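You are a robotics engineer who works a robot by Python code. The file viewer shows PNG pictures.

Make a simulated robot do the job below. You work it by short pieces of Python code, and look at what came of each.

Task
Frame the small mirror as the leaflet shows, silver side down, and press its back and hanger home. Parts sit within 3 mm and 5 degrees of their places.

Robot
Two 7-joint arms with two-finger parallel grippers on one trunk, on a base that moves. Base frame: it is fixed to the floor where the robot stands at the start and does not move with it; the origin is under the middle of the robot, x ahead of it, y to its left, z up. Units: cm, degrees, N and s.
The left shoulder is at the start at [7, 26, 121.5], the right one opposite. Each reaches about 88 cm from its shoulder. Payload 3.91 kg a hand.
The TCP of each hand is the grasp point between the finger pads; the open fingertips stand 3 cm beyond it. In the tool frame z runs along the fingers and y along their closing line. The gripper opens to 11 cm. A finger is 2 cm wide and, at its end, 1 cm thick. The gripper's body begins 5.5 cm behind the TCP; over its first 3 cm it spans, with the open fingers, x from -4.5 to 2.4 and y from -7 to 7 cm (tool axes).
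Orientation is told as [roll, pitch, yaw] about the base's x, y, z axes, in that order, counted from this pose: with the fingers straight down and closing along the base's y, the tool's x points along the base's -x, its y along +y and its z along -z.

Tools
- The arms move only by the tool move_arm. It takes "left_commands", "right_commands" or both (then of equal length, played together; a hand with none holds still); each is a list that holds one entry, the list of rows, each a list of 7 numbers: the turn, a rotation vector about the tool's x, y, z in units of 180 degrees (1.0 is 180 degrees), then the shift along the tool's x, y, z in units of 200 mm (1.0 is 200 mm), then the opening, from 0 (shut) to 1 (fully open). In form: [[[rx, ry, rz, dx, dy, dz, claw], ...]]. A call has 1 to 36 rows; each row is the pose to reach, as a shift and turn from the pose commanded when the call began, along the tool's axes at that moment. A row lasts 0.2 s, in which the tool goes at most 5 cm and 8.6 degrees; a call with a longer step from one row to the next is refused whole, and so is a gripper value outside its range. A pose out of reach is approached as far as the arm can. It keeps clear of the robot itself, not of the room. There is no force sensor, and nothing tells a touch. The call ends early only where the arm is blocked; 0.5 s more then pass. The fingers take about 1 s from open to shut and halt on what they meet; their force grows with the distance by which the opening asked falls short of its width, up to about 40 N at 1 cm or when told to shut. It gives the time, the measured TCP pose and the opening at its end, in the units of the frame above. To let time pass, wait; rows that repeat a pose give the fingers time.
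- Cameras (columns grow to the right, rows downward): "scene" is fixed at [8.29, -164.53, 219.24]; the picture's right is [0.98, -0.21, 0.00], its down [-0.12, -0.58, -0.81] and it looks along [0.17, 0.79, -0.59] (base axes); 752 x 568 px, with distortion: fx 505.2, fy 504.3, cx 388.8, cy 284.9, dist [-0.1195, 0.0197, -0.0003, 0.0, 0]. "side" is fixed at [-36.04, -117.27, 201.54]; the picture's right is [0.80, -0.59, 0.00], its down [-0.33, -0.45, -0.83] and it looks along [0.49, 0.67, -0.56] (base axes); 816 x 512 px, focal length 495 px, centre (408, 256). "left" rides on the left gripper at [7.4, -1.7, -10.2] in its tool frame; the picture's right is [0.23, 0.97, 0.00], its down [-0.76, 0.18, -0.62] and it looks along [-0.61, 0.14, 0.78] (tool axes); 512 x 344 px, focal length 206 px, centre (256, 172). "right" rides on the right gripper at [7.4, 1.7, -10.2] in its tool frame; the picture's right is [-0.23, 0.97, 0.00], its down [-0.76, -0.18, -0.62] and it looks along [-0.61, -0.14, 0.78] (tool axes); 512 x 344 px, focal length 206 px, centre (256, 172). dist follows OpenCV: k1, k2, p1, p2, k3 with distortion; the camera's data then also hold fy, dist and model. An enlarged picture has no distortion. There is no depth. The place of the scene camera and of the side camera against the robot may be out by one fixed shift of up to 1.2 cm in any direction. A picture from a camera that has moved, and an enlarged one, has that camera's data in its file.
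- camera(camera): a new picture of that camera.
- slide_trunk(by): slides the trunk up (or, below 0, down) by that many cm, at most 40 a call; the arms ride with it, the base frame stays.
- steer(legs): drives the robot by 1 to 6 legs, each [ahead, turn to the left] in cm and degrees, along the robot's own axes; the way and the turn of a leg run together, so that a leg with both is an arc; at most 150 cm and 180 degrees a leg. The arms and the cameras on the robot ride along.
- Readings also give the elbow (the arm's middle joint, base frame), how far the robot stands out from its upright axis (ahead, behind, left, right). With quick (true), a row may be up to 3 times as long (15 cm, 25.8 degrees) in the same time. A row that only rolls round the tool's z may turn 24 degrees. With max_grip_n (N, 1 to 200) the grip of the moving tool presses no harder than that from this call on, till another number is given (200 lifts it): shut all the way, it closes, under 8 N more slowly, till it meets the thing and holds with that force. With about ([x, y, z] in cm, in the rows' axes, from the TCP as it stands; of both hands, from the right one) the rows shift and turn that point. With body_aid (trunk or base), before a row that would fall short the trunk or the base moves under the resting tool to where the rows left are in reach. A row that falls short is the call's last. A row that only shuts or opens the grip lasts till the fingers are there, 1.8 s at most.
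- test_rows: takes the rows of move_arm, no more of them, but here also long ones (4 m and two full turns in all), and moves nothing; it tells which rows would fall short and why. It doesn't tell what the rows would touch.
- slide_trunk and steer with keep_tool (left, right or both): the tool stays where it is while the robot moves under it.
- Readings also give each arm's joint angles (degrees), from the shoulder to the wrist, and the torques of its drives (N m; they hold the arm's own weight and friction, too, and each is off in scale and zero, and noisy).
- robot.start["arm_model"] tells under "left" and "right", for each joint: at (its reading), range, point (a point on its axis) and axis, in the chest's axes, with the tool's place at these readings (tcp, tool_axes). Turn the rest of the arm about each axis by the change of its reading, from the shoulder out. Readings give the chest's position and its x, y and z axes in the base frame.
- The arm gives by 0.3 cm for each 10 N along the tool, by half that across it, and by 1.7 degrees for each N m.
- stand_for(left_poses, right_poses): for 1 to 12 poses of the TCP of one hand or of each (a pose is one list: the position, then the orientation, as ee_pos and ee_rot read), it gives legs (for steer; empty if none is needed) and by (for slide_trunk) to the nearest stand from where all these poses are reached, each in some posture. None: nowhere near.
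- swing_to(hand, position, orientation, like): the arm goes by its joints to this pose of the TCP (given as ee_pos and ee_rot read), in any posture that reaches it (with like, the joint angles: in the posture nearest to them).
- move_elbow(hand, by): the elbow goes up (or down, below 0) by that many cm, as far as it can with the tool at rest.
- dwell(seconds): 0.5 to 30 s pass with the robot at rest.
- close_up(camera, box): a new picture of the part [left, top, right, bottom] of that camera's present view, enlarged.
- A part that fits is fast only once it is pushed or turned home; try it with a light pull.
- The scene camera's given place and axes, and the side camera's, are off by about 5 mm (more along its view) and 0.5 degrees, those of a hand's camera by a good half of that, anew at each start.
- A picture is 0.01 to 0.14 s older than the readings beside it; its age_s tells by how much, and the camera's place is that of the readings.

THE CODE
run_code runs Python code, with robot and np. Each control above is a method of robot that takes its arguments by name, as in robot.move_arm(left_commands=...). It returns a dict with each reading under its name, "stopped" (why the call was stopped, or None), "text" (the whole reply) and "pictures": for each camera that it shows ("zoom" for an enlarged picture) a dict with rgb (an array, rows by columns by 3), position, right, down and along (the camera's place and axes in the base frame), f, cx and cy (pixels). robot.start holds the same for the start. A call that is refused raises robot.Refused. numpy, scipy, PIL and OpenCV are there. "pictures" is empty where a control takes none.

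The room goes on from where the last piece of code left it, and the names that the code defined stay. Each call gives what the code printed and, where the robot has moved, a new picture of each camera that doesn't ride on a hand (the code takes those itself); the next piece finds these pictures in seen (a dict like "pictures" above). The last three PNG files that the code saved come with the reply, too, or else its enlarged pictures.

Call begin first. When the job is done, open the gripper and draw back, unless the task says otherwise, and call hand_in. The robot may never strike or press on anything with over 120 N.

Request:
begin()

```text
The code runs in /workdir/runs/start0.
time_s: 0.0
left_ee_pos: [45.64, -2.29, 119.0]
left_ee_rot: [0.0, -0.1, 0.0]
left_grip_width: 11.01
left_joint angles: [139.3, -4.9, -114.4, 92.0, -58.1, 48.1, -169.9]
left_joint torques: [16.68, 6.76, 5.09, -5.06, -0.19, 0.27, -0.17]
left_elbow: [32.46, 20.01, 149.2]
right_ee_pos: [45.94, -43.62, 114.93]
right_ee_rot: [0.0, 0.0, 0.1]
right_grip_width: 11.02
right_joint angles: [-25.0, 139.1, 22.5, 108.0, -62.5, 36.9, 138.2]
right_joint torques: [13.53, 13.3, 6.8, -5.61, -0.13, 0.06, 0.0]
right_elbow: [21.75, -49.8, 146.85]
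trunk travel left (down, up): [-72.5, 21.5]
robot x, y, heading: [0.24, 0.08, -0.1]
stands out: [51.3, 28.4, 32.3, 58.2]
chest position: [0.14, -0.13, 121.41]
chest axes: [[1.0, 0.0, -0.0002], [0.0, 1.0, 0.0002], [0.0002, -0.0002, 1.0]]
at 0 s; pictures: scene, side
```

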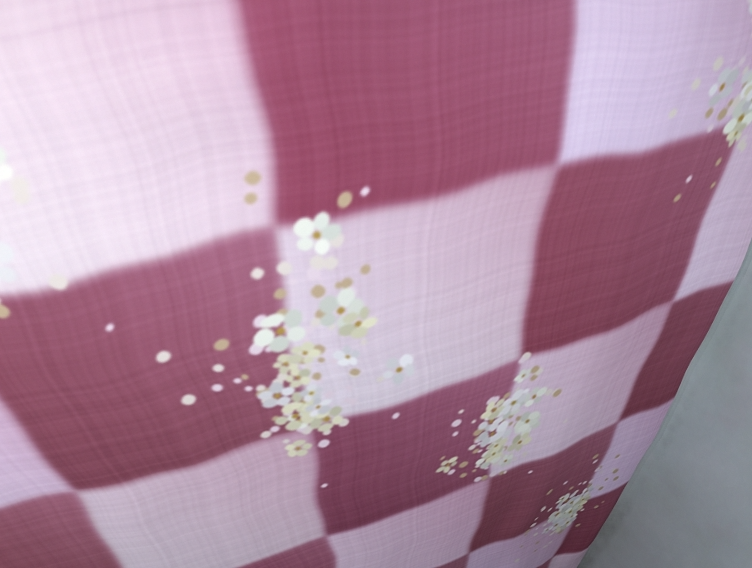

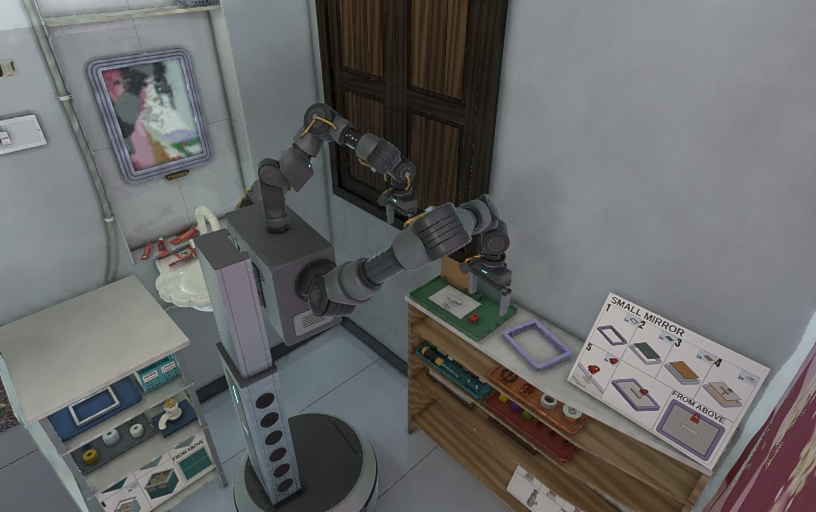

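```python
from PIL import Image
import cv2, json
print(robot.start.keys())
def save(p,name,scale=1):
    im=Image.fromarray(np.asarray(p['rgb']).astype(np.uint8))
    if scale!=1: im=im.resize((int(im.width*scale),int(im.height*scale)),Image.LANCZOS)
    im.save(name)
r=robot.close_up(camera='side',box=[560,280,780,480]); save(r['pictures']['zoom'],'leaf.png'); print(r['text'])
r=robot.close_up(camera='side',box=[400,240,590,390]); save(r['pictures']['zoom'],'parts.png')
a=robot.camera(camera='left'); b=robot.camera(camera='right')
im=np.vstack([a['pictures']['left']['rgb'],b['pictures']['right']['rgb']])
Image.fromarray(im).resize((1024,1376),Image.LANCZOS).save('hands.png')
print({k:v for k,v in a['pictures']['left'].items() if k!='rgb'})
print(robot.start['arm_model'])
```

```text
dict_keys(['stopped', 'text', 'time_s', 'left_ee_pos', 'left_ee_rot', 'left_grip_width', 'left_joint angles', 'left_joint torques', 'left_elbow', 'right_ee_pos', 'right_ee_rot', 'right_grip_width', 'right_joint angles', 'right_joint torques', 'right_elbow', 'trunk travel left (down, up)', 'robot x, y, heading', 'stands out', 'chest position', 'chest axes', 'pictures', 'arm_model'])
2.56 times; it has an f, cx and cy of its own
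{'position': array([ 38.34,  -4.1 , 129.31]), 'right': array([-0.2284,  0.9736,  0.0014]), 'down': array([0.7619, 0.1777, 0.6229]), 'along': array([ 0.6061,  0.1434, -0.7823]), 'f': 206.4, 'cx': 256.0, 'cy': 172.0, 'age_s': 0.022}
{'left': {'at': [139.33, -4.87, -114.36, 92.03, -58.05, 48.07, -169.93], 'range': [[-66.0, 170.0], [-23.0, 147.0], [-147.0, 147.0], [2.0, 144.0], [-84.0, 84.0], [-115.0, 115.0], [-172.0, 172.0]], 'point': [[6.98, 18.8, 0.0], [6.98, 26.04, 0.0], [14.35, 25.08, 8.58], [32.36, 20.02, 27.59], [39.96, -1.32, 21.69], [45.64, -2.33, 16.51], [45.64, -2.33, 11.01]], 'axis': [[0.0, -1.0, 0.0002], [-0.7586, 0.0001, 0.6515], [-0.6492, 0.0847, -0.7559], [0.7139, 0.4109, -0.5671], [-0.6581, 0.1168, -0.7438], [0.1745, 0.9847, 0.0001], [0.0001, -0.0002, 1.0]], 'slides': [False, False, False, False, False, False, False], 'tcp': [45.64, -2.33, -2.49], 'tool_axes': [[-1.0, -0.0004, 0.0001], [-0.0004, 1.0, 0.0002], [-0.0001, 0.0002, -1.0]]}, 'right': {'at': [-25.04, 139.14, 22.46, 108.02, -62.54, 36.91, 138.23], 'range': [[-66.0, 170.0], [-23.0, 147.0], [-147.0, 147.0], [2.0, 144.0], [-84.0, 84.0], [-115.0, 115.0], [-172.0, 172.0]], 'point': [[6.98, -18.75, 0.01], [6.98, -25.99, 0.01], [10.61, -33.41, 7.79], [22.02, -49.84, 25.44], [42.38, -40.42, 18.75], [45.85, -43.53, 12.55], [45.85, -43.53, 7.05]], 'axis': [[0.0, -1.0, 0.0002], [-0.906, 0.0001, 0.4232], [0.32, -0.6541, 0.6854], [-0.0903, 0.6991, 0.7093], [0.5961, -0.5326, 0.6008], [0.6663, 0.7457, 0.0], [0.0003, -0.0003, -1.0]], 'slides': [False, False, False, False, False, False, False], 'tcp': [45.86, -43.53, -6.45], 'tool_axes': [[-1.0, 0.0001, -0.0003], [0.0001, 1.0, -0.0003], [0.0003, -0.0003, -1.0]]}}
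at 0 s; pictures: leaf.png, parts.png, hands.png
```

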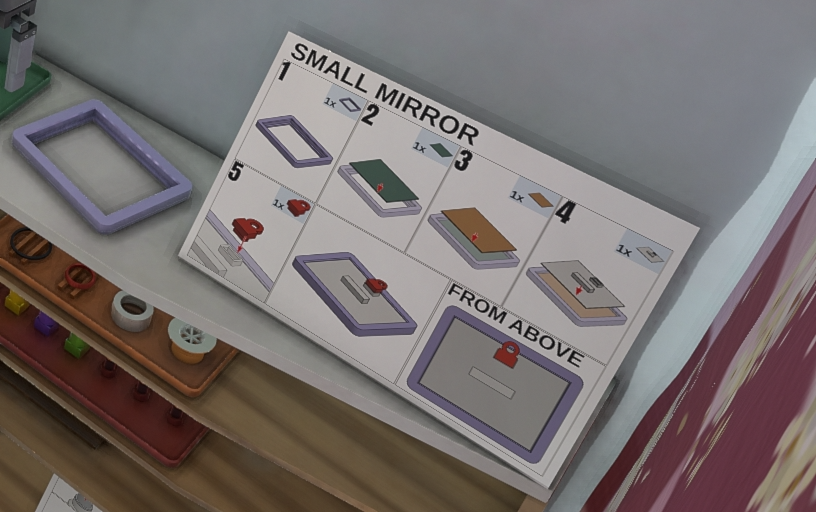

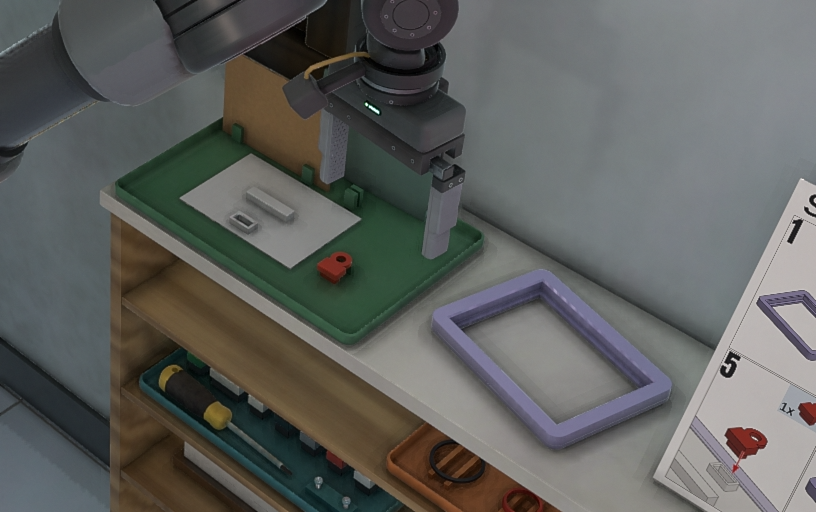

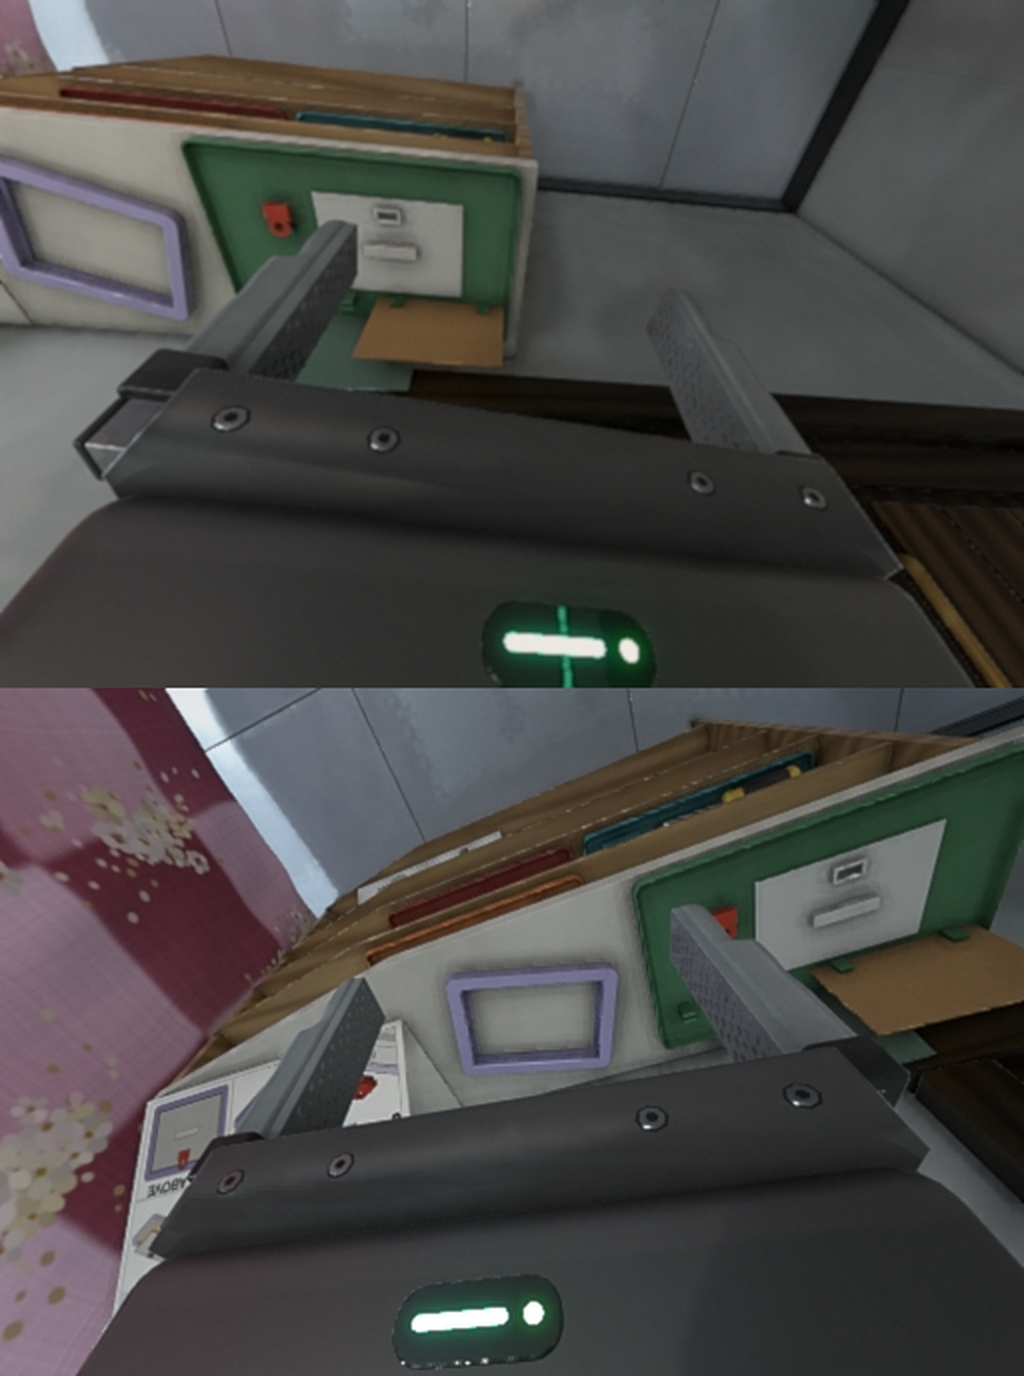

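```python
r=robot.close_up(camera='side',box=[595,290,705,385]); save(r['pictures']['zoom'],'leaf1.png',1.5); print(r['text'], r['pictures']['zoom']['rgb'].shape)
r=robot.close_up(camera='side',box=[650,345,775,470]); save(r['pictures']['zoom'],'leaf2.png',1.5)
r=robot.close_up(camera='side',box=[565,335,675,425]); save(r['pictures']['zoom'],'leaf3.png',1.5)
```

```text
5.39 times; it has an f, cx and cy of its own (512, 816, 3)
at 0 s; pictures: leaf1.png, leaf2.png, leaf3.png
```

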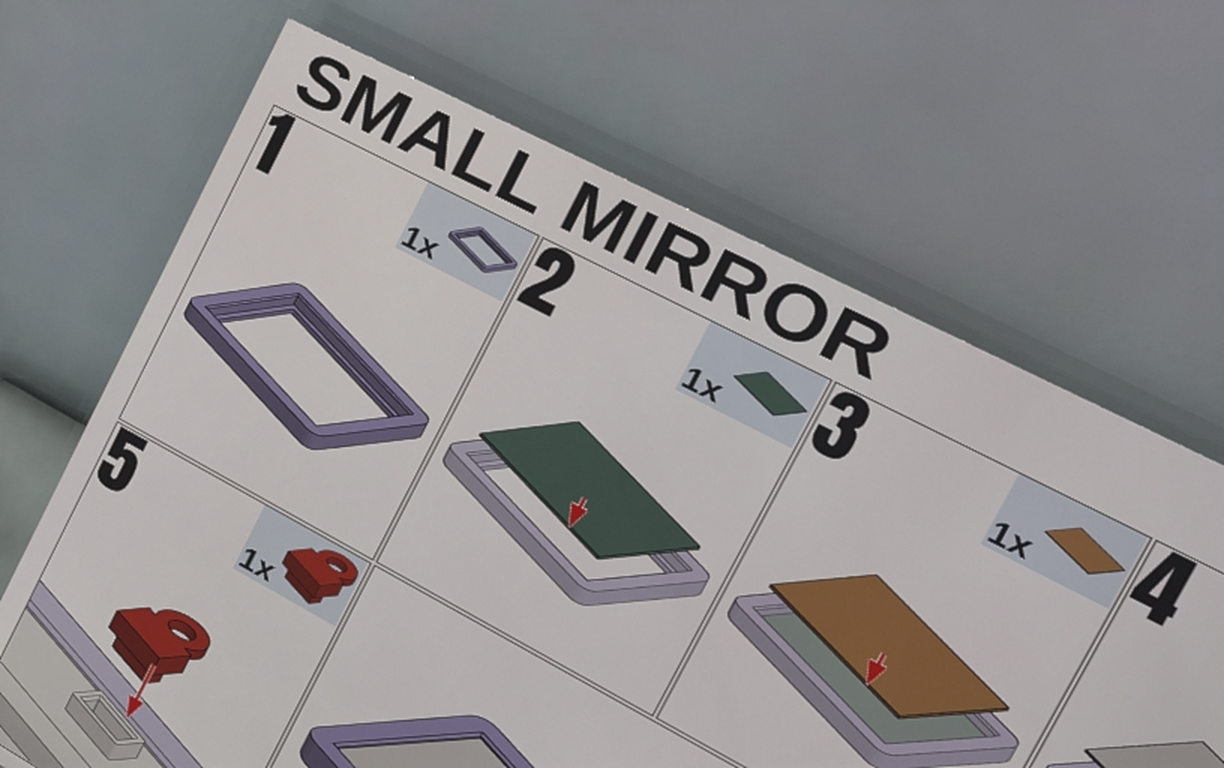

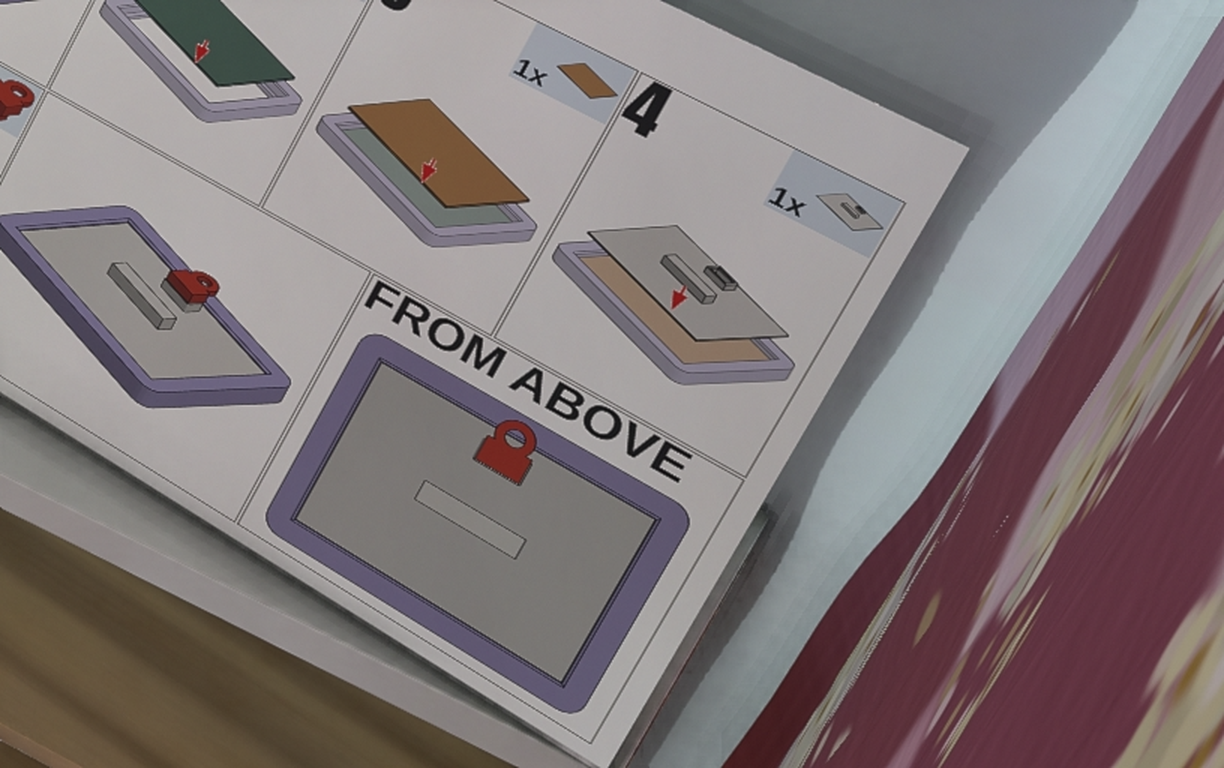

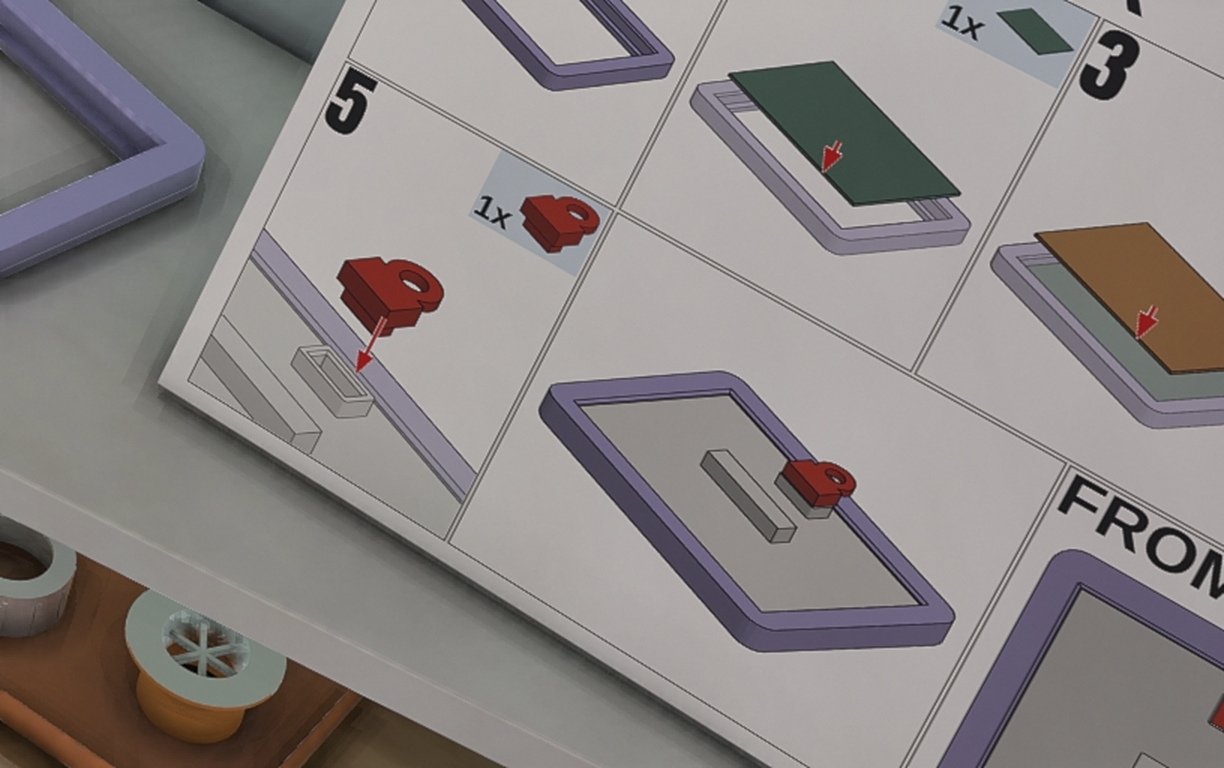

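```python
from scipy.spatial.transform import Rotation as Rot, Slerp
from scipy.optimize import least_squares
np.set_printoptions(precision=2,suppress=True,linewidth=160)
R0=np.diag([-1.,1.,-1.])
def rpy2R(rpy): return Rot.from_euler('xyz',rpy,degrees=True).as_matrix()@R0
def R2rpy(R): return Rot.from_matrix(R@R0).as_euler('xyz',degrees=True)
def ray(p,u,v):
    d=np.array(p['along'])+np.array(p['right'])*(u-p['cx'])/p['f']+np.array(p['down'])*(v-p['cy'])/p['f']
    return np.array(p['position'],float),d/np.linalg.norm(d)
def proj(p,X):
    X=np.atleast_2d(np.array(X,float))-np.array(p['position'])
    z=X@np.array(p['along'])
    return np.stack([p['cx']+p['f']*(X@np.array(p['right']))/z,p['cy']+p['f']*(X@np.array(p['down']))/z],-1)
def onz(p,u,v,z):
    o,d=ray(p,u,v); return o+d*(z-o[2])/d[2]
def onplane(p,u,v,P,n):
    o,d=ray(p,u,v); n=np.array(n,float); return o+d*((np.array(P)-o)@n)/(d@n)
def tri(obs):
    A=np.zeros((3,3));b=np.zeros(3)
    rs=[ray(*o) for o in obs]
    for o,d in rs:
        M=np.eye(3)-np.outer(d,d);A+=M;b+=M@o
    X=np.linalg.solve(A,b)
    return X,np.array([np.linalg.norm(np.cross(X-o,d)) for o,d in rs])
L0=a['pictures']['left'];Rr0=b['pictures']['right']
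S0=robot.close_up(camera='side',box=[400,240,590,390])['pictures']['zoom']
def h(u,v,top=True): return (u/2,(v-(0 if top else 688))/2)
pts={'back_nearL':[(L0,*h(463,205)),(Rr0,*h(946,819,False)),(S0,180,200)],
'back_nearR':[(L0,*h(312,191)),(Rr0,*h(755,882,False)),(S0,291,267)],
'back_farL':[(L0,*h(463,297)),(Rr0,*h(920,935,False)),(S0,251,153)],
'card_topR':[(L0,*h(353,357)),(Rr0,*h(877,1033,False))],
'frame_inner_nearL':[(L0,*h(167,228)),(Rr0,*h(603,980,False)),(S0,448,319)],
'frame_inner_farL':[(L0,*h(175,306)),(Rr0,*h(598,1058,False)),(S0,542,281)],
'frame_inner_nearR':[(Rr0,*h(463,988,False)),(S0,556,425)],
'frame_inner_farR':[(Rr0,*h(474,1065,False)),(S0,655,382)],
}
for k,o in pts.items(): print(k,*tri(o))
```

```text
back_nearL [55.42 -5.75 84.89] [0.3  0.55 0.67]
back_nearR [ 57.47 -21.62  85.11] [0.34 0.71 0.8 ]
back_farL [67.29 -3.82 84.72] [0.35 0.43 0.69]
card_topR [ 70.02 -14.12  95.18] [0.31 0.31]
frame_inner_nearL [ 64.79 -37.14  85.67] [0.25 0.64 0.51]
frame_inner_farL [ 76.15 -39.01  85.79] [0.36 0.46 0.72]
frame_inner_nearR [ 61.86 -53.08  86.28] [0.52 0.52]
frame_inner_farR [ 73.48 -55.13  86.33] [0.58 0.58]
at 0 s; pictures: 009_zoom.png
```

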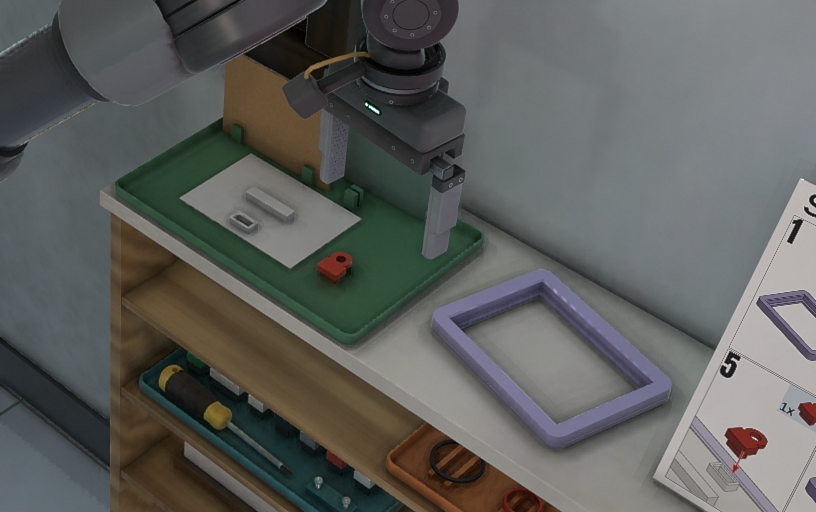

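```python
ST={'last':robot.start}
CMD={}
def upd(r):
    ST['last']=r; return r
def meas(hand,r=None):
    r=r or ST['last']; return np.array(r[hand+'_ee_pos'],float),rpy2R(r[hand+'_ee_rot'])
def sync(hand=None):
    for hh in ([hand] if hand else ['left','right']):
        p,R=meas(hh); g=CMD.get(hh,(0,0,1.0))[2]; CMD[hh]=(p,R,g)
sync()
def mkrows(hand,wps,step=3.0,ang=7.0,hold=0):
    p0,Rc,g0=CMD[hand]; rows=[]; pp,Rp,gp=p0,Rc,g0
    for (p,R,g) in wps:
        p=pp if p is None else np.array(p,float); R=Rp if R is None else R; g=gp if g is None else g
        rv=Rot.from_matrix(Rp.T@R).as_rotvec()
        n=max(1,int(np.ceil(np.linalg.norm(p-pp)/step)),int(np.ceil(np.degrees(np.linalg.norm(rv))/ang)))
        for i in range(1,n+1):
            t=i/n; pi=pp+(p-pp)*t; Ri=Rp@Rot.from_rotvec(rv*t).as_matrix()
            rows.append((pi,Ri,gp+(g-gp)*t))
        pp,Rp,gp=p,R,g
    rows+= [rows[-1]]*hold
    return rows
def enc(base,rows):
    p0,Rc,_=base; out=[]
    for p,R,g in rows:
        out.append([float(x) for x in list(Rot.from_matrix(Rc.T@R).as_rotvec()/np.pi)+list(Rc.T@(p-p0)/20)+[min(1,max(0,g))]])
    return out
def show(hand):
    r=ST['last']; p,R=meas(hand); pc,Rc,g=CMD[hand]
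    print(hand,'pos',p,'rpy',np.array(r[hand+'_ee_rot']),'err',p-pc,'aerr',np.degrees(Rot.from_matrix(R@Rc.T).as_rotvec()),'w',r[hand+'_grip_width'],'q',r[hand+'_joint angles'],'elb',r[hand+'_elbow'],'t',r['time_s'])
def path(hand,wps,step=3.0,ang=7.0,hold=0,quiet=False,**kw):
    rows=mkrows(hand,wps,step,ang,hold)
    for i in range(0,len(rows),36):
        ch=rows[i:i+36]
        r=upd(robot.move_arm(**{hand+'_commands':[enc(CMD[hand],ch)]},**kw))
        CMD[hand]=ch[-1]
        if r['stopped']:
            print('STOPPED',r['stopped'],r['text']); show(hand); sync(hand); return r
    if not quiet: show(hand)
    return r
def go(hand,p=None,R=None,g=None,**kw): return path(hand,[(p,R,g)],**kw)
def test(hand,wps,step=4.5,ang=8):
    rows=mkrows(hand,wps,step,ang)
    if len(rows)>36: rows=mkrows(hand,wps,step*3,ang*3)
    r=robot.test_rows(**{hand+'_commands':[enc(CMD[hand],rows)]}); print(r['text']); return r
def cam(c): return robot.camera(camera=c)['pictures'][c]
def zoom(c,box): return robot.close_up(camera=c,box=[float(x) for x in box])['pictures']['zoom']
test('right',[([58,-46,104],rpy2R([0,0,0]),1)])
r=go('right',[56,-48,106],rpy2R([0,0,0]))
print(r['text'])
R1=cam('right'); save(R1,'r1.png',2)
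S1=zoom('side',[400,230,540,345]); save(S1,'s1.png',1.5)
```

```text
every row is in reach
right pos [ 55.92 -48.1  106.06] rpy [0.  0.1 0.1] err [-0.08 -0.1   0.06] aerr [-0.   0.1  0.1] w 11.02 q [-48.1, 142.6, 23.4, 83.1, -55.9, 36.2, 127.4] elb [31.9, -47.81, 139.91] t 1.6
time_s: 1.6
left_ee_pos: [45.66, -2.31, 118.99]
left_ee_rot: [0.0, -0.1, 0.0]
left_grip_width: 11.01
left_joint angles: [139.2, -4.9, -114.4, 92.0, -58.0, 48.0, -169.9]
left_joint torques: [16.81, 6.68, 4.89, -5.36, -0.11, 0.3, -0.18]
left_elbow: [32.46, 20.01, 149.2]
right_ee_pos: [55.92, -48.1, 106.06]
right_ee_rot: [0.0, 0.1, 0.1]
right_grip_width: 11.02
right_joint angles: [-48.1, 142.6, 23.4, 83.1, -55.9, 36.2, 127.4]
right_joint torques: [18.77, 9.73, 6.09, -5.32, 0.06, -0.05, 0.04]
right_elbow: [31.9, -47.81, 139.91]
right joints allow a turn about the tool's z of: [50.0, -300.0]
trunk travel left (down, up): [-72.5, 21.5]
robot x, y, heading: [0.24, 0.08, -0.1]
stands out: [61.4, 28.4, 32.3, 55.9]
chest position: [0.03, -0.01, 121.54]
chest axes: [[1.0, -0.0001, 0.0], [0.0001, 1.0, 0.0002], [0.0, -0.0002, 1.0]]
at 2 s; pictures: scene, side, r1.png, s1.png
```

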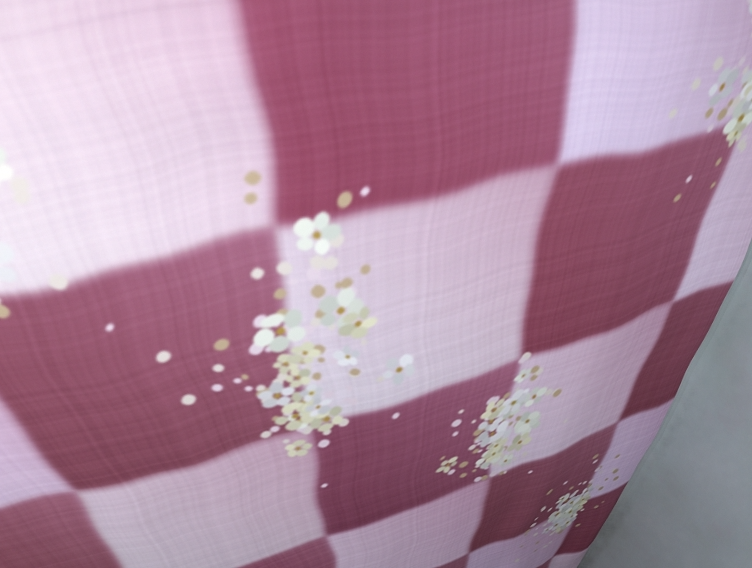

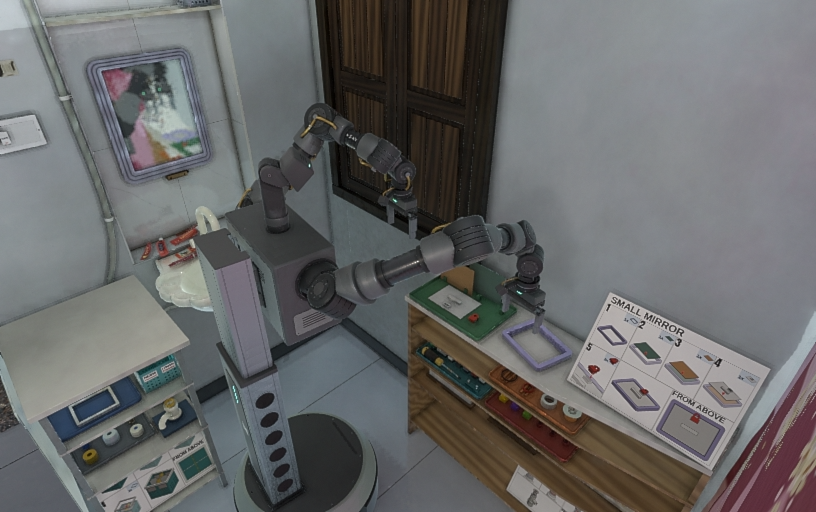

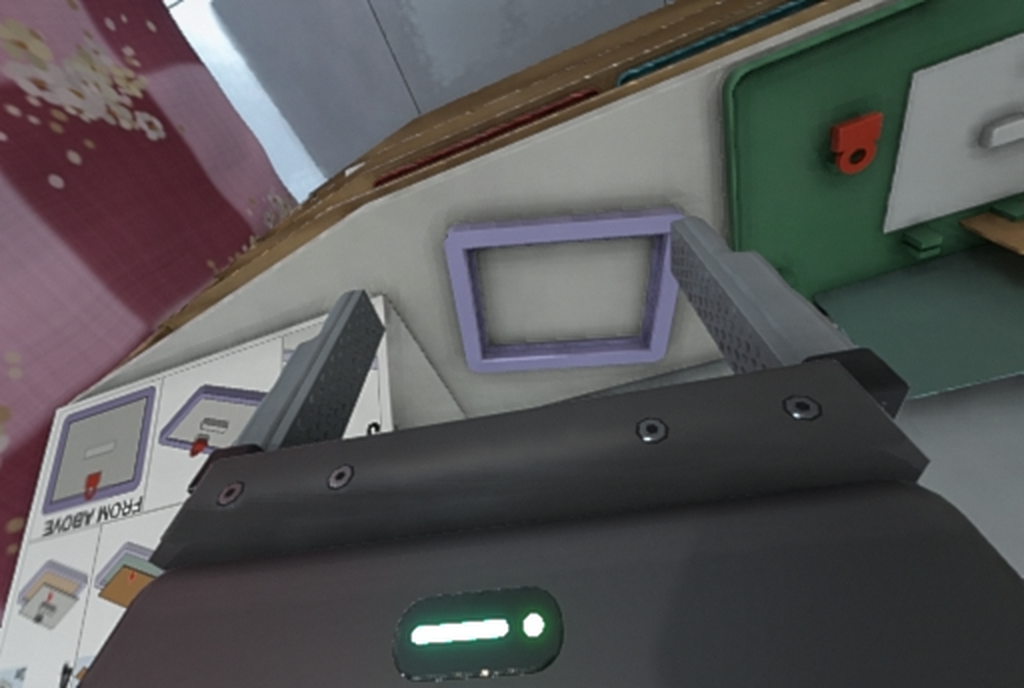

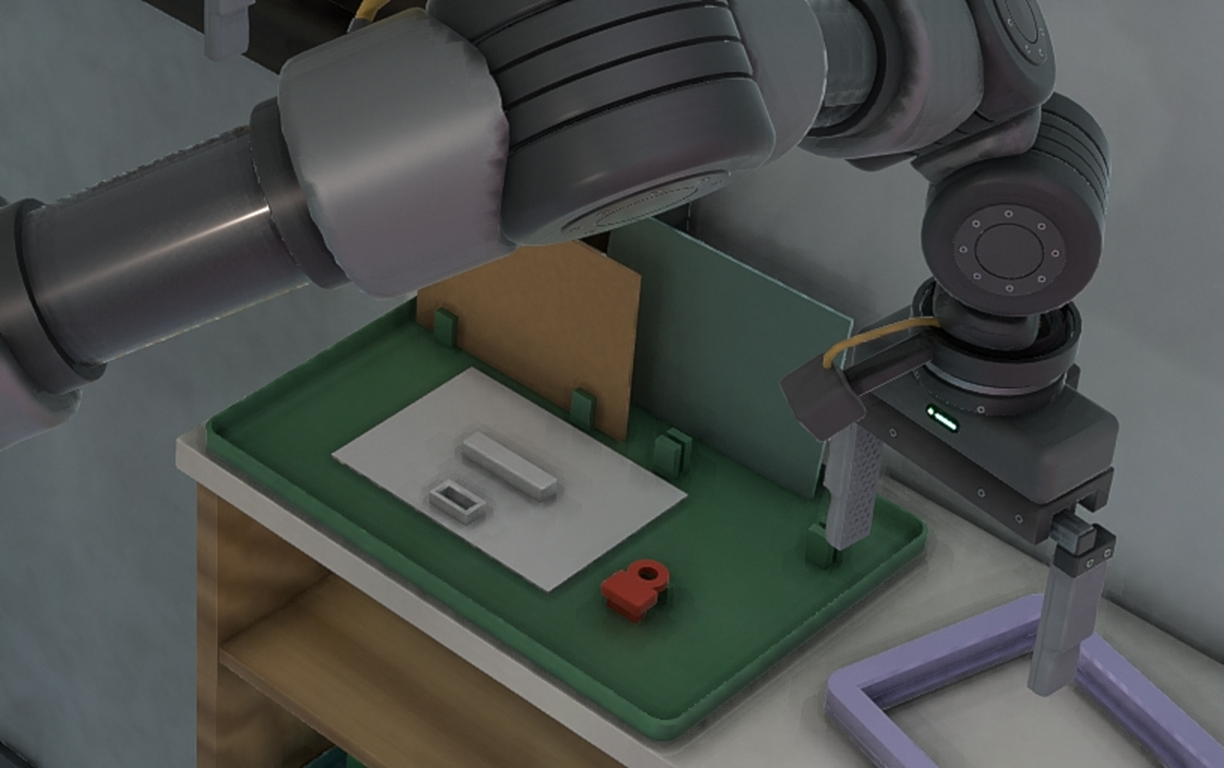

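```python
r=go('right',[50,-50,108],rpy2R([0,0,0]),quiet=True)
r=go('left',[54,-16,112],rpy2R([0,0,0]))
L1=cam('left'); save(L1,'l1.png',2)
L1z=zoom('left',[130,60,370,220]); save(L1z,'l1z.png',2)
S2=zoom('side',[435,250,535,325]); save(S2,'s2.png',1.5)
```

```text
left pos [ 49.13  -8.35 115.89] rpy [0.1 0.  0. ] err [-4.87  7.65  3.89] aerr [ 0.1 -0.  -0. ] w 11.01 q [134.3, -16.5, -120.1, 75.8, -56.2, 51.4, -173.6] elb [33.65, 12.9, 145.24] t 3.8
at 4 s; pictures: scene, side, l1.png, l1z.png, s2.png
```

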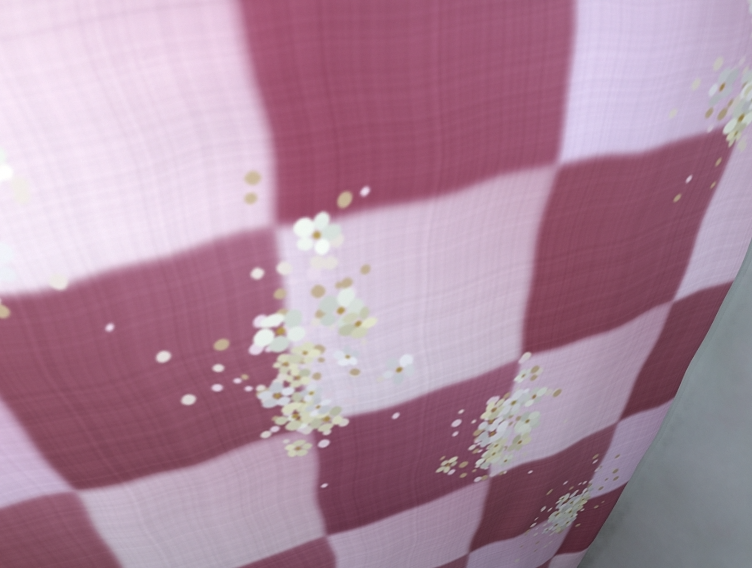

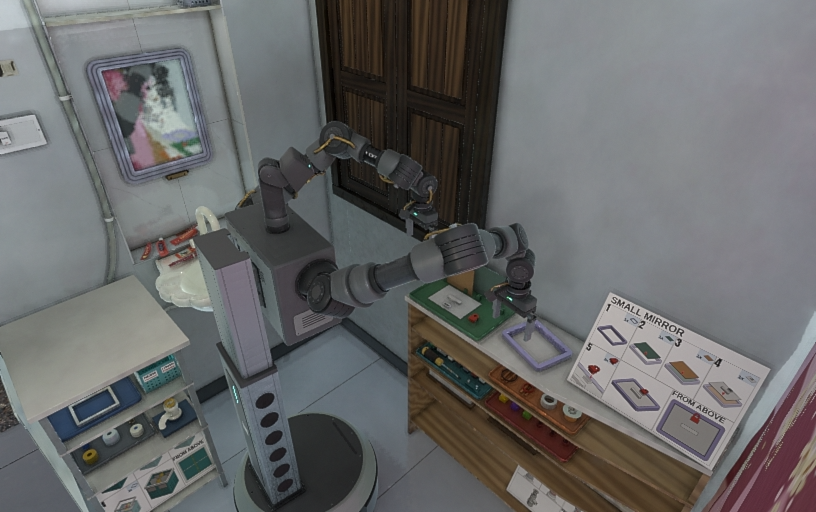

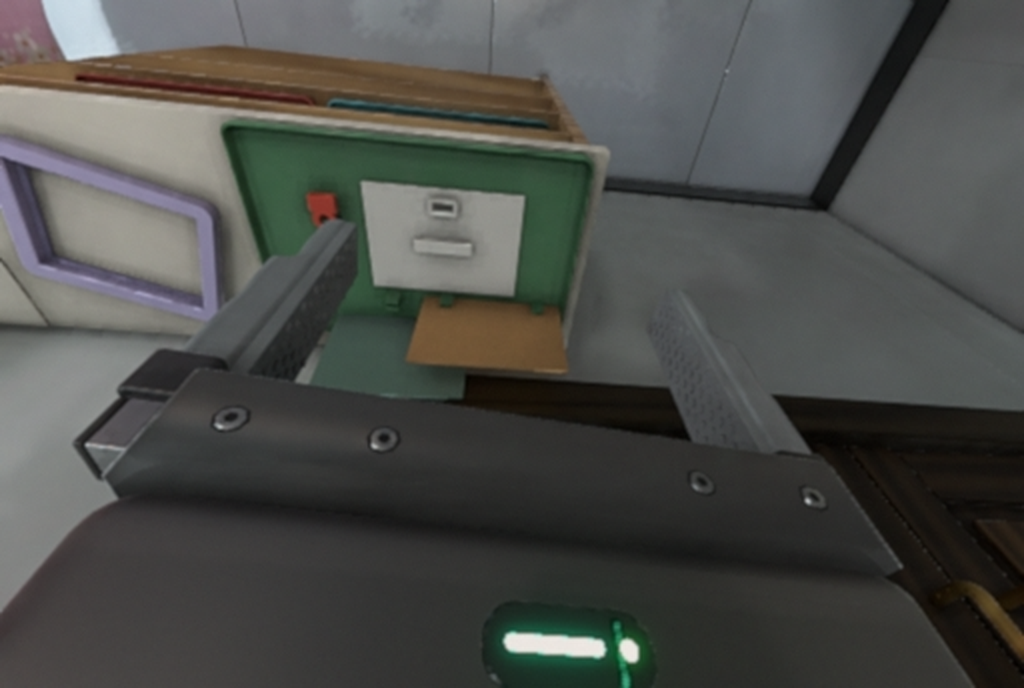

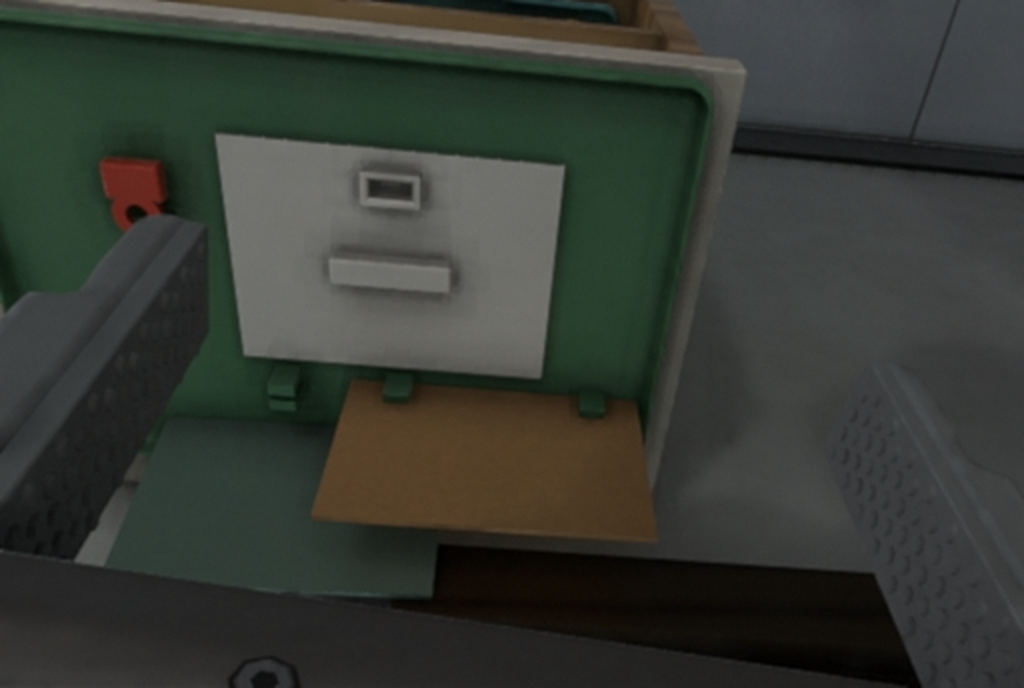

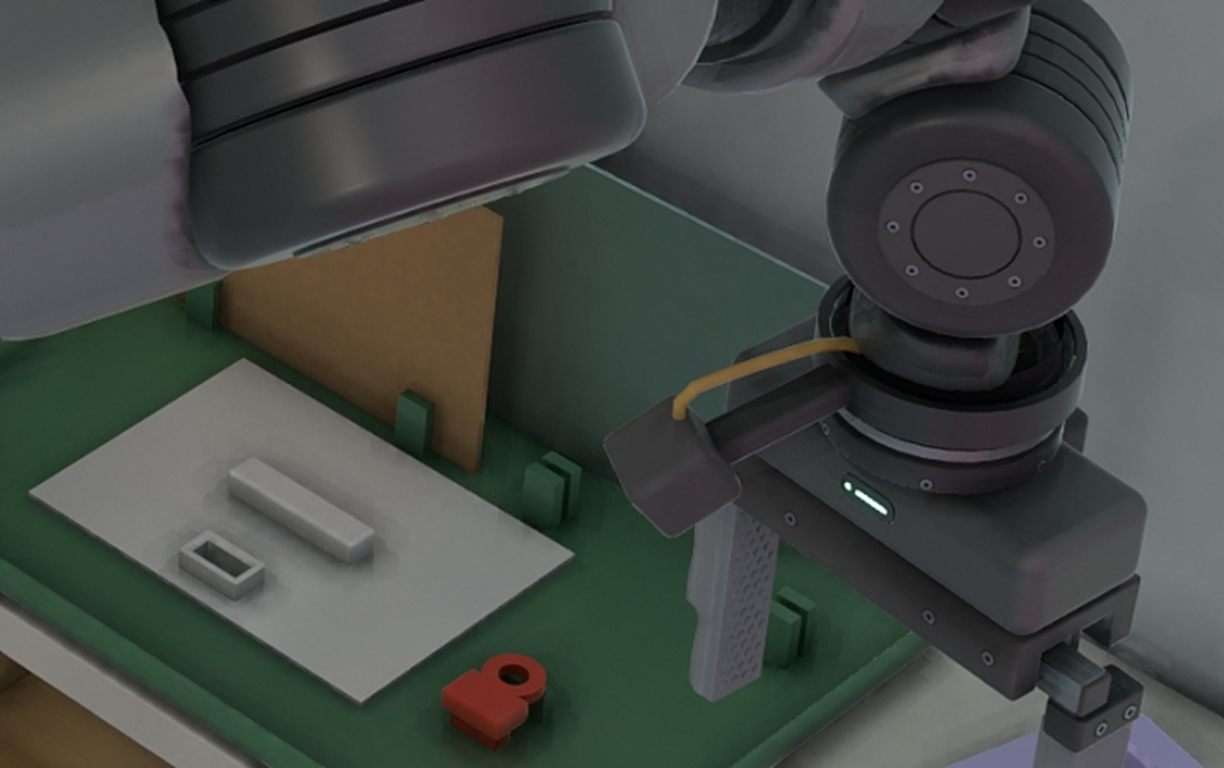

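```python
print(r['text']); sync('left')
S1s=lambda u,v:(S1,u/1.5,v/1.5)
S2s=lambda u,v:(S2,u/1.5,v/1.5)
L1s=lambda u,v:(L1z,u/2,v/2)
R1s=lambda u,v:(R1,u/2,v/2)
pts={'mir_botR':[S1s(812,498),L1s(168,418),R1s(815,294)],
'mir_topL':[S1s(650,217),L1s(433,597),(L0,*h(411,391))],
'card_botR':[S1s(625,441),L1s(352,381),R1s(960,222)],
'card_topR':[S1s(640,275),L1s(312,517),(Rr0,*h(877,1033,False))],
'back_farR':[S1s(687,494),L1s(243,356),R1s(885,233)],
'back_nearR':[S1s(549,591),L1s(216,134),R1s(913,72)],
'back_nearL':[S1s(331,455),L1s(565,166),(Rr0,*h(946,819,False))],
'back_farL':[S1s(471,367),L1s(542,379),(Rr0,*h(920,935,False))],
}
for k,o in pts.items(): print(k,*tri(o))
r=go('right',[50,-58,104],rpy2R([0,0,0]))
S3=zoom('side',[440,240,540,330]); save(S3,'s3.png',1.5)
```

```text
time_s: 3.8
left_ee_pos: [49.13, -8.35, 115.89]
left_ee_rot: [0.1, 0.0, 0.0]
left_grip_width: 11.01
left_joint angles: [134.3, -16.5, -120.1, 75.8, -56.2, 51.4, -173.6]
left_joint torques: [18.38, 9.28, 4.68, -5.45, -0.1, 0.17, -0.19]
left_elbow: [33.65, 12.9, 145.24]
left hand out of reach, approached as far as the arm can: row 3 (row 3: the arm would meet the robot's body; short by 1.0 cm and 0.0 degrees)
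right_ee_pos: [50.1, -50.0, 108.0]
right_ee_rot: [0.0, 0.0, 0.1]
right_grip_width: 11.02
right_joint angles: [-37.4, 135.5, 20.4, 95.2, -59.8, 32.0, 127.2]
right_joint torques: [15.7, 13.83, 7.16, -4.99, -0.04, 0.15, -0.05]
right_elbow: [26.51, -52.03, 141.94]
left joints allow a turn about the tool's z of: [0.0, -360.0]
trunk travel left (down, up): [-72.5, 21.5]
robot x, y, heading: [0.24, 0.08, -0.1]
stands out: [55.3, 28.4, 33.1, 59.8]
chest position: [0.03, 0.02, 121.54]
chest axes: [[1.0, 0.0, 0.0], [0.0, 1.0, -0.0001], [0.0, 0.0001, 1.0]]
mir_botR [ 74.38 -24.06  84.67] [0.85 0.3  0.59]
mir_topL [76.46 -7.78 93.55] [0.88 0.55 0.35]
card_botR [ 69.67 -14.16  84.6 ] [0.79 0.37 0.49]
card_topR [ 69.94 -14.05  95.68] [0.92 0.27 0.67]
back_farR [ 69.07 -19.96  84.95] [0.69 0.28 0.48]
back_nearR [ 57.53 -21.56  84.99] [0.72 0.35 0.59]
back_nearL [55.26 -5.84 85.19] [0.68 0.36 0.63]
back_farL [67.01 -4.06 84.97] [0.66 0.43 0.39]
right pos [ 49.85 -58.04 104.15] rpy [0.1 0.  0.1] err [-0.15 -0.04  0.15] aerr [0.1 0.  0.1] w 11.02 q [-42.0, 131.7, 14.0, 84.0, -56.7, 33.1, 115.1] elb [26.41, -53.61, 138.83] t 5.0
at 5 s; pictures: scene, side, s3.png
```

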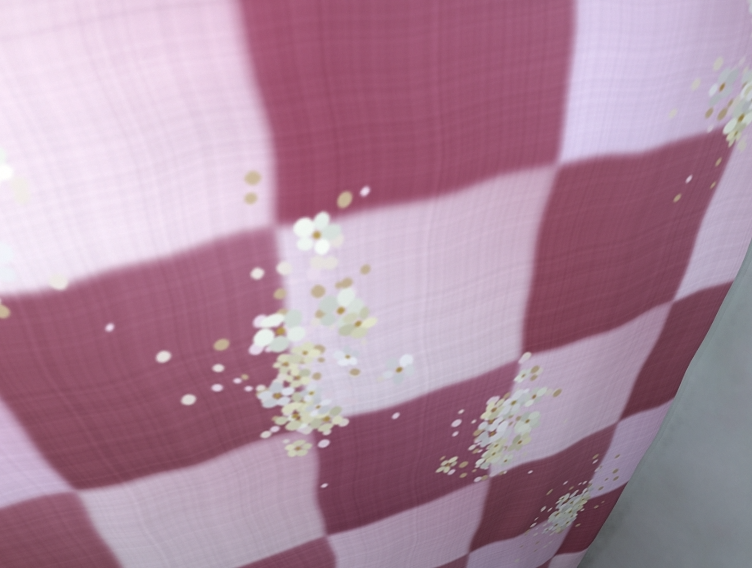

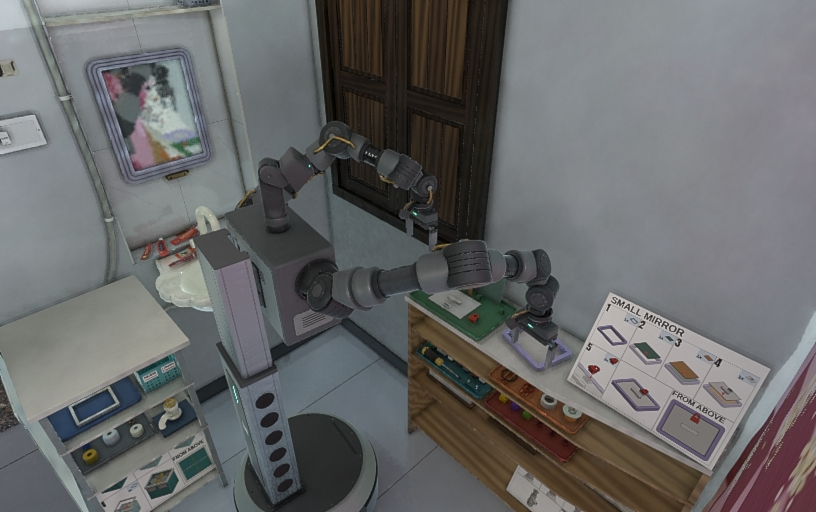

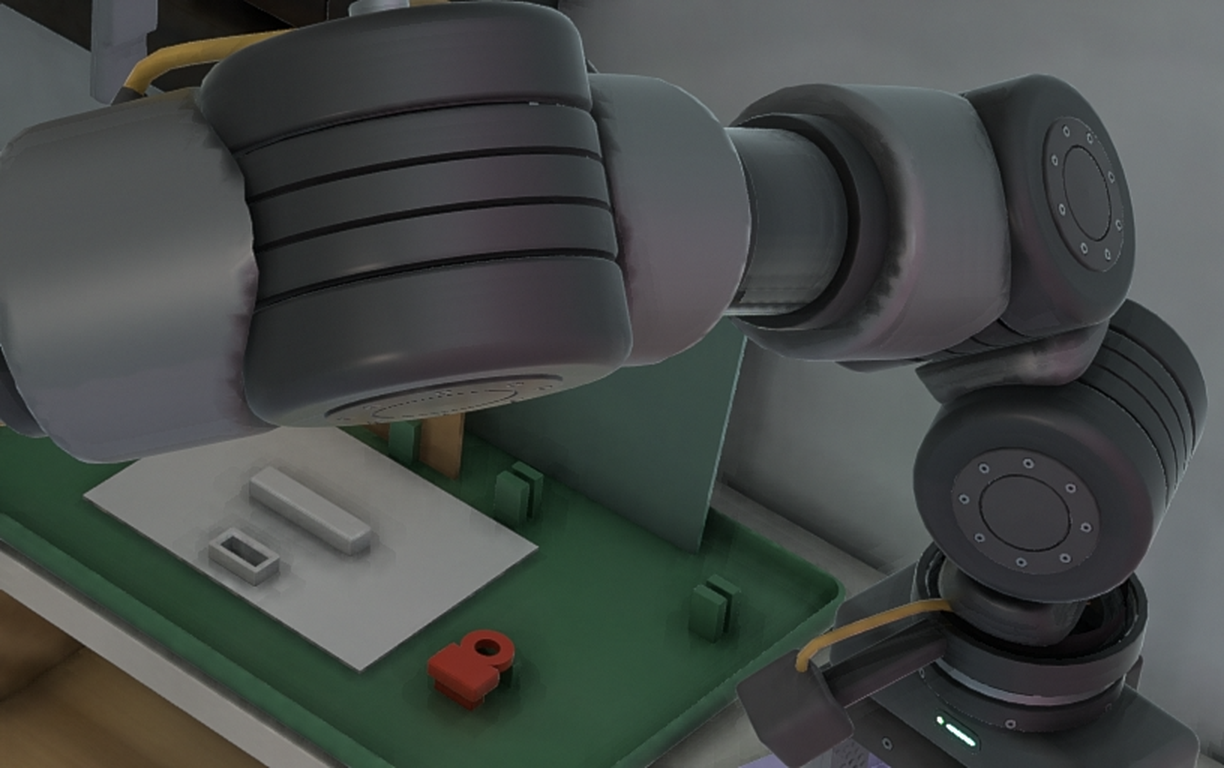

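```python
AM=robot.start['arm_model']
def fk(hand,q,chest=None,full=False):
    m=AM[hand]; R=np.eye(3); t=np.zeros(3); pts=[]
    for i in range(7):
        P=np.array(m['point'][i]); A=np.array(m['axis'][i]); A=A/np.linalg.norm(A)
        pts.append(R@P+t)
        Ri=Rot.from_rotvec(A*np.radians(q[i]-m['at'][i])).as_matrix()
        t=t+R@(P-Ri@P); R=R@Ri
    p=R@np.array(m['tcp'])+t; Rt=R@np.array(m['tool_axes']).T
    if chest is None: chest=(np.array(ST['last']['chest position']),np.array(ST['last']['chest axes']).T)
    c,C=chest
    if full: return c+C@p,C@Rt,np.array([c+C@x for x in pts])
    return c+C@p,C@Rt
for hh in ['left','right']:
    p,R=fk(hh,ST['last'][hh+'_joint angles']); print(p,R2rpy(R),meas(hh)[0])
zt=84.4
print('shelf near-left corner',onz(*L1s(745,70),zt),onz(*S1s(177,440),zt))
print('front edge',onz(*L1s(300,28),zt),onz(*R1s(700,60),zt),onz(*R1s(350,212),zt))
print('back edge',onz(*R1s(700,365),zt),onz(*R1s(560,398),zt),onz(*S1s(1110,595),zt),onz(*S1s(880,478),zt))
print('leaflet corner',onz(*R1s(385,295),zt))
for uv in [(446,232),(690,213),(665,360),(468,372)]: print('frame outer',onz(*R1s(*uv),86))
print(robot.stand_for(right_poses=[[76,-26,92,0,0,0],[69,-46,88,0,0,0],[61,-13,88,0,0,0]])['text'])
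```

```text
[ 49.28  -8.41 115.82] [-0.04  0.01  0.06] [ 49.13  -8.38 115.91]
[ 49.86 -58.   104.18] [ 0.    0.04 -0.08] [ 49.85 -58.04 104.15]
shelf near-left corner [49.39  1.2  84.4 ] [50.56  1.75 84.4 ]
front edge [ 52.15 -17.98  84.4 ] [ 53.51 -35.18  84.4 ] [ 57.49 -61.45  84.4 ]
back edge [ 80.32 -33.93  84.4 ] [ 81.83 -48.67  84.4 ] [ 82.77 -38.57  84.4 ] [ 80.12 -24.35  84.4 ]
leaflet corner [ 65.18 -61.92  84.4 ]
frame outer [ 60.16 -54.23  86.  ]
frame outer [ 62.89 -36.01  86.  ]
frame outer [ 77.29 -37.87  86.  ]
frame outer [ 74.47 -56.82  86.  ]
legs: [[0.0, 26.6], [16.77, 0.0], [0.0, -26.6]]
by: 0.0
at 5 s; pictures: scene, side
```

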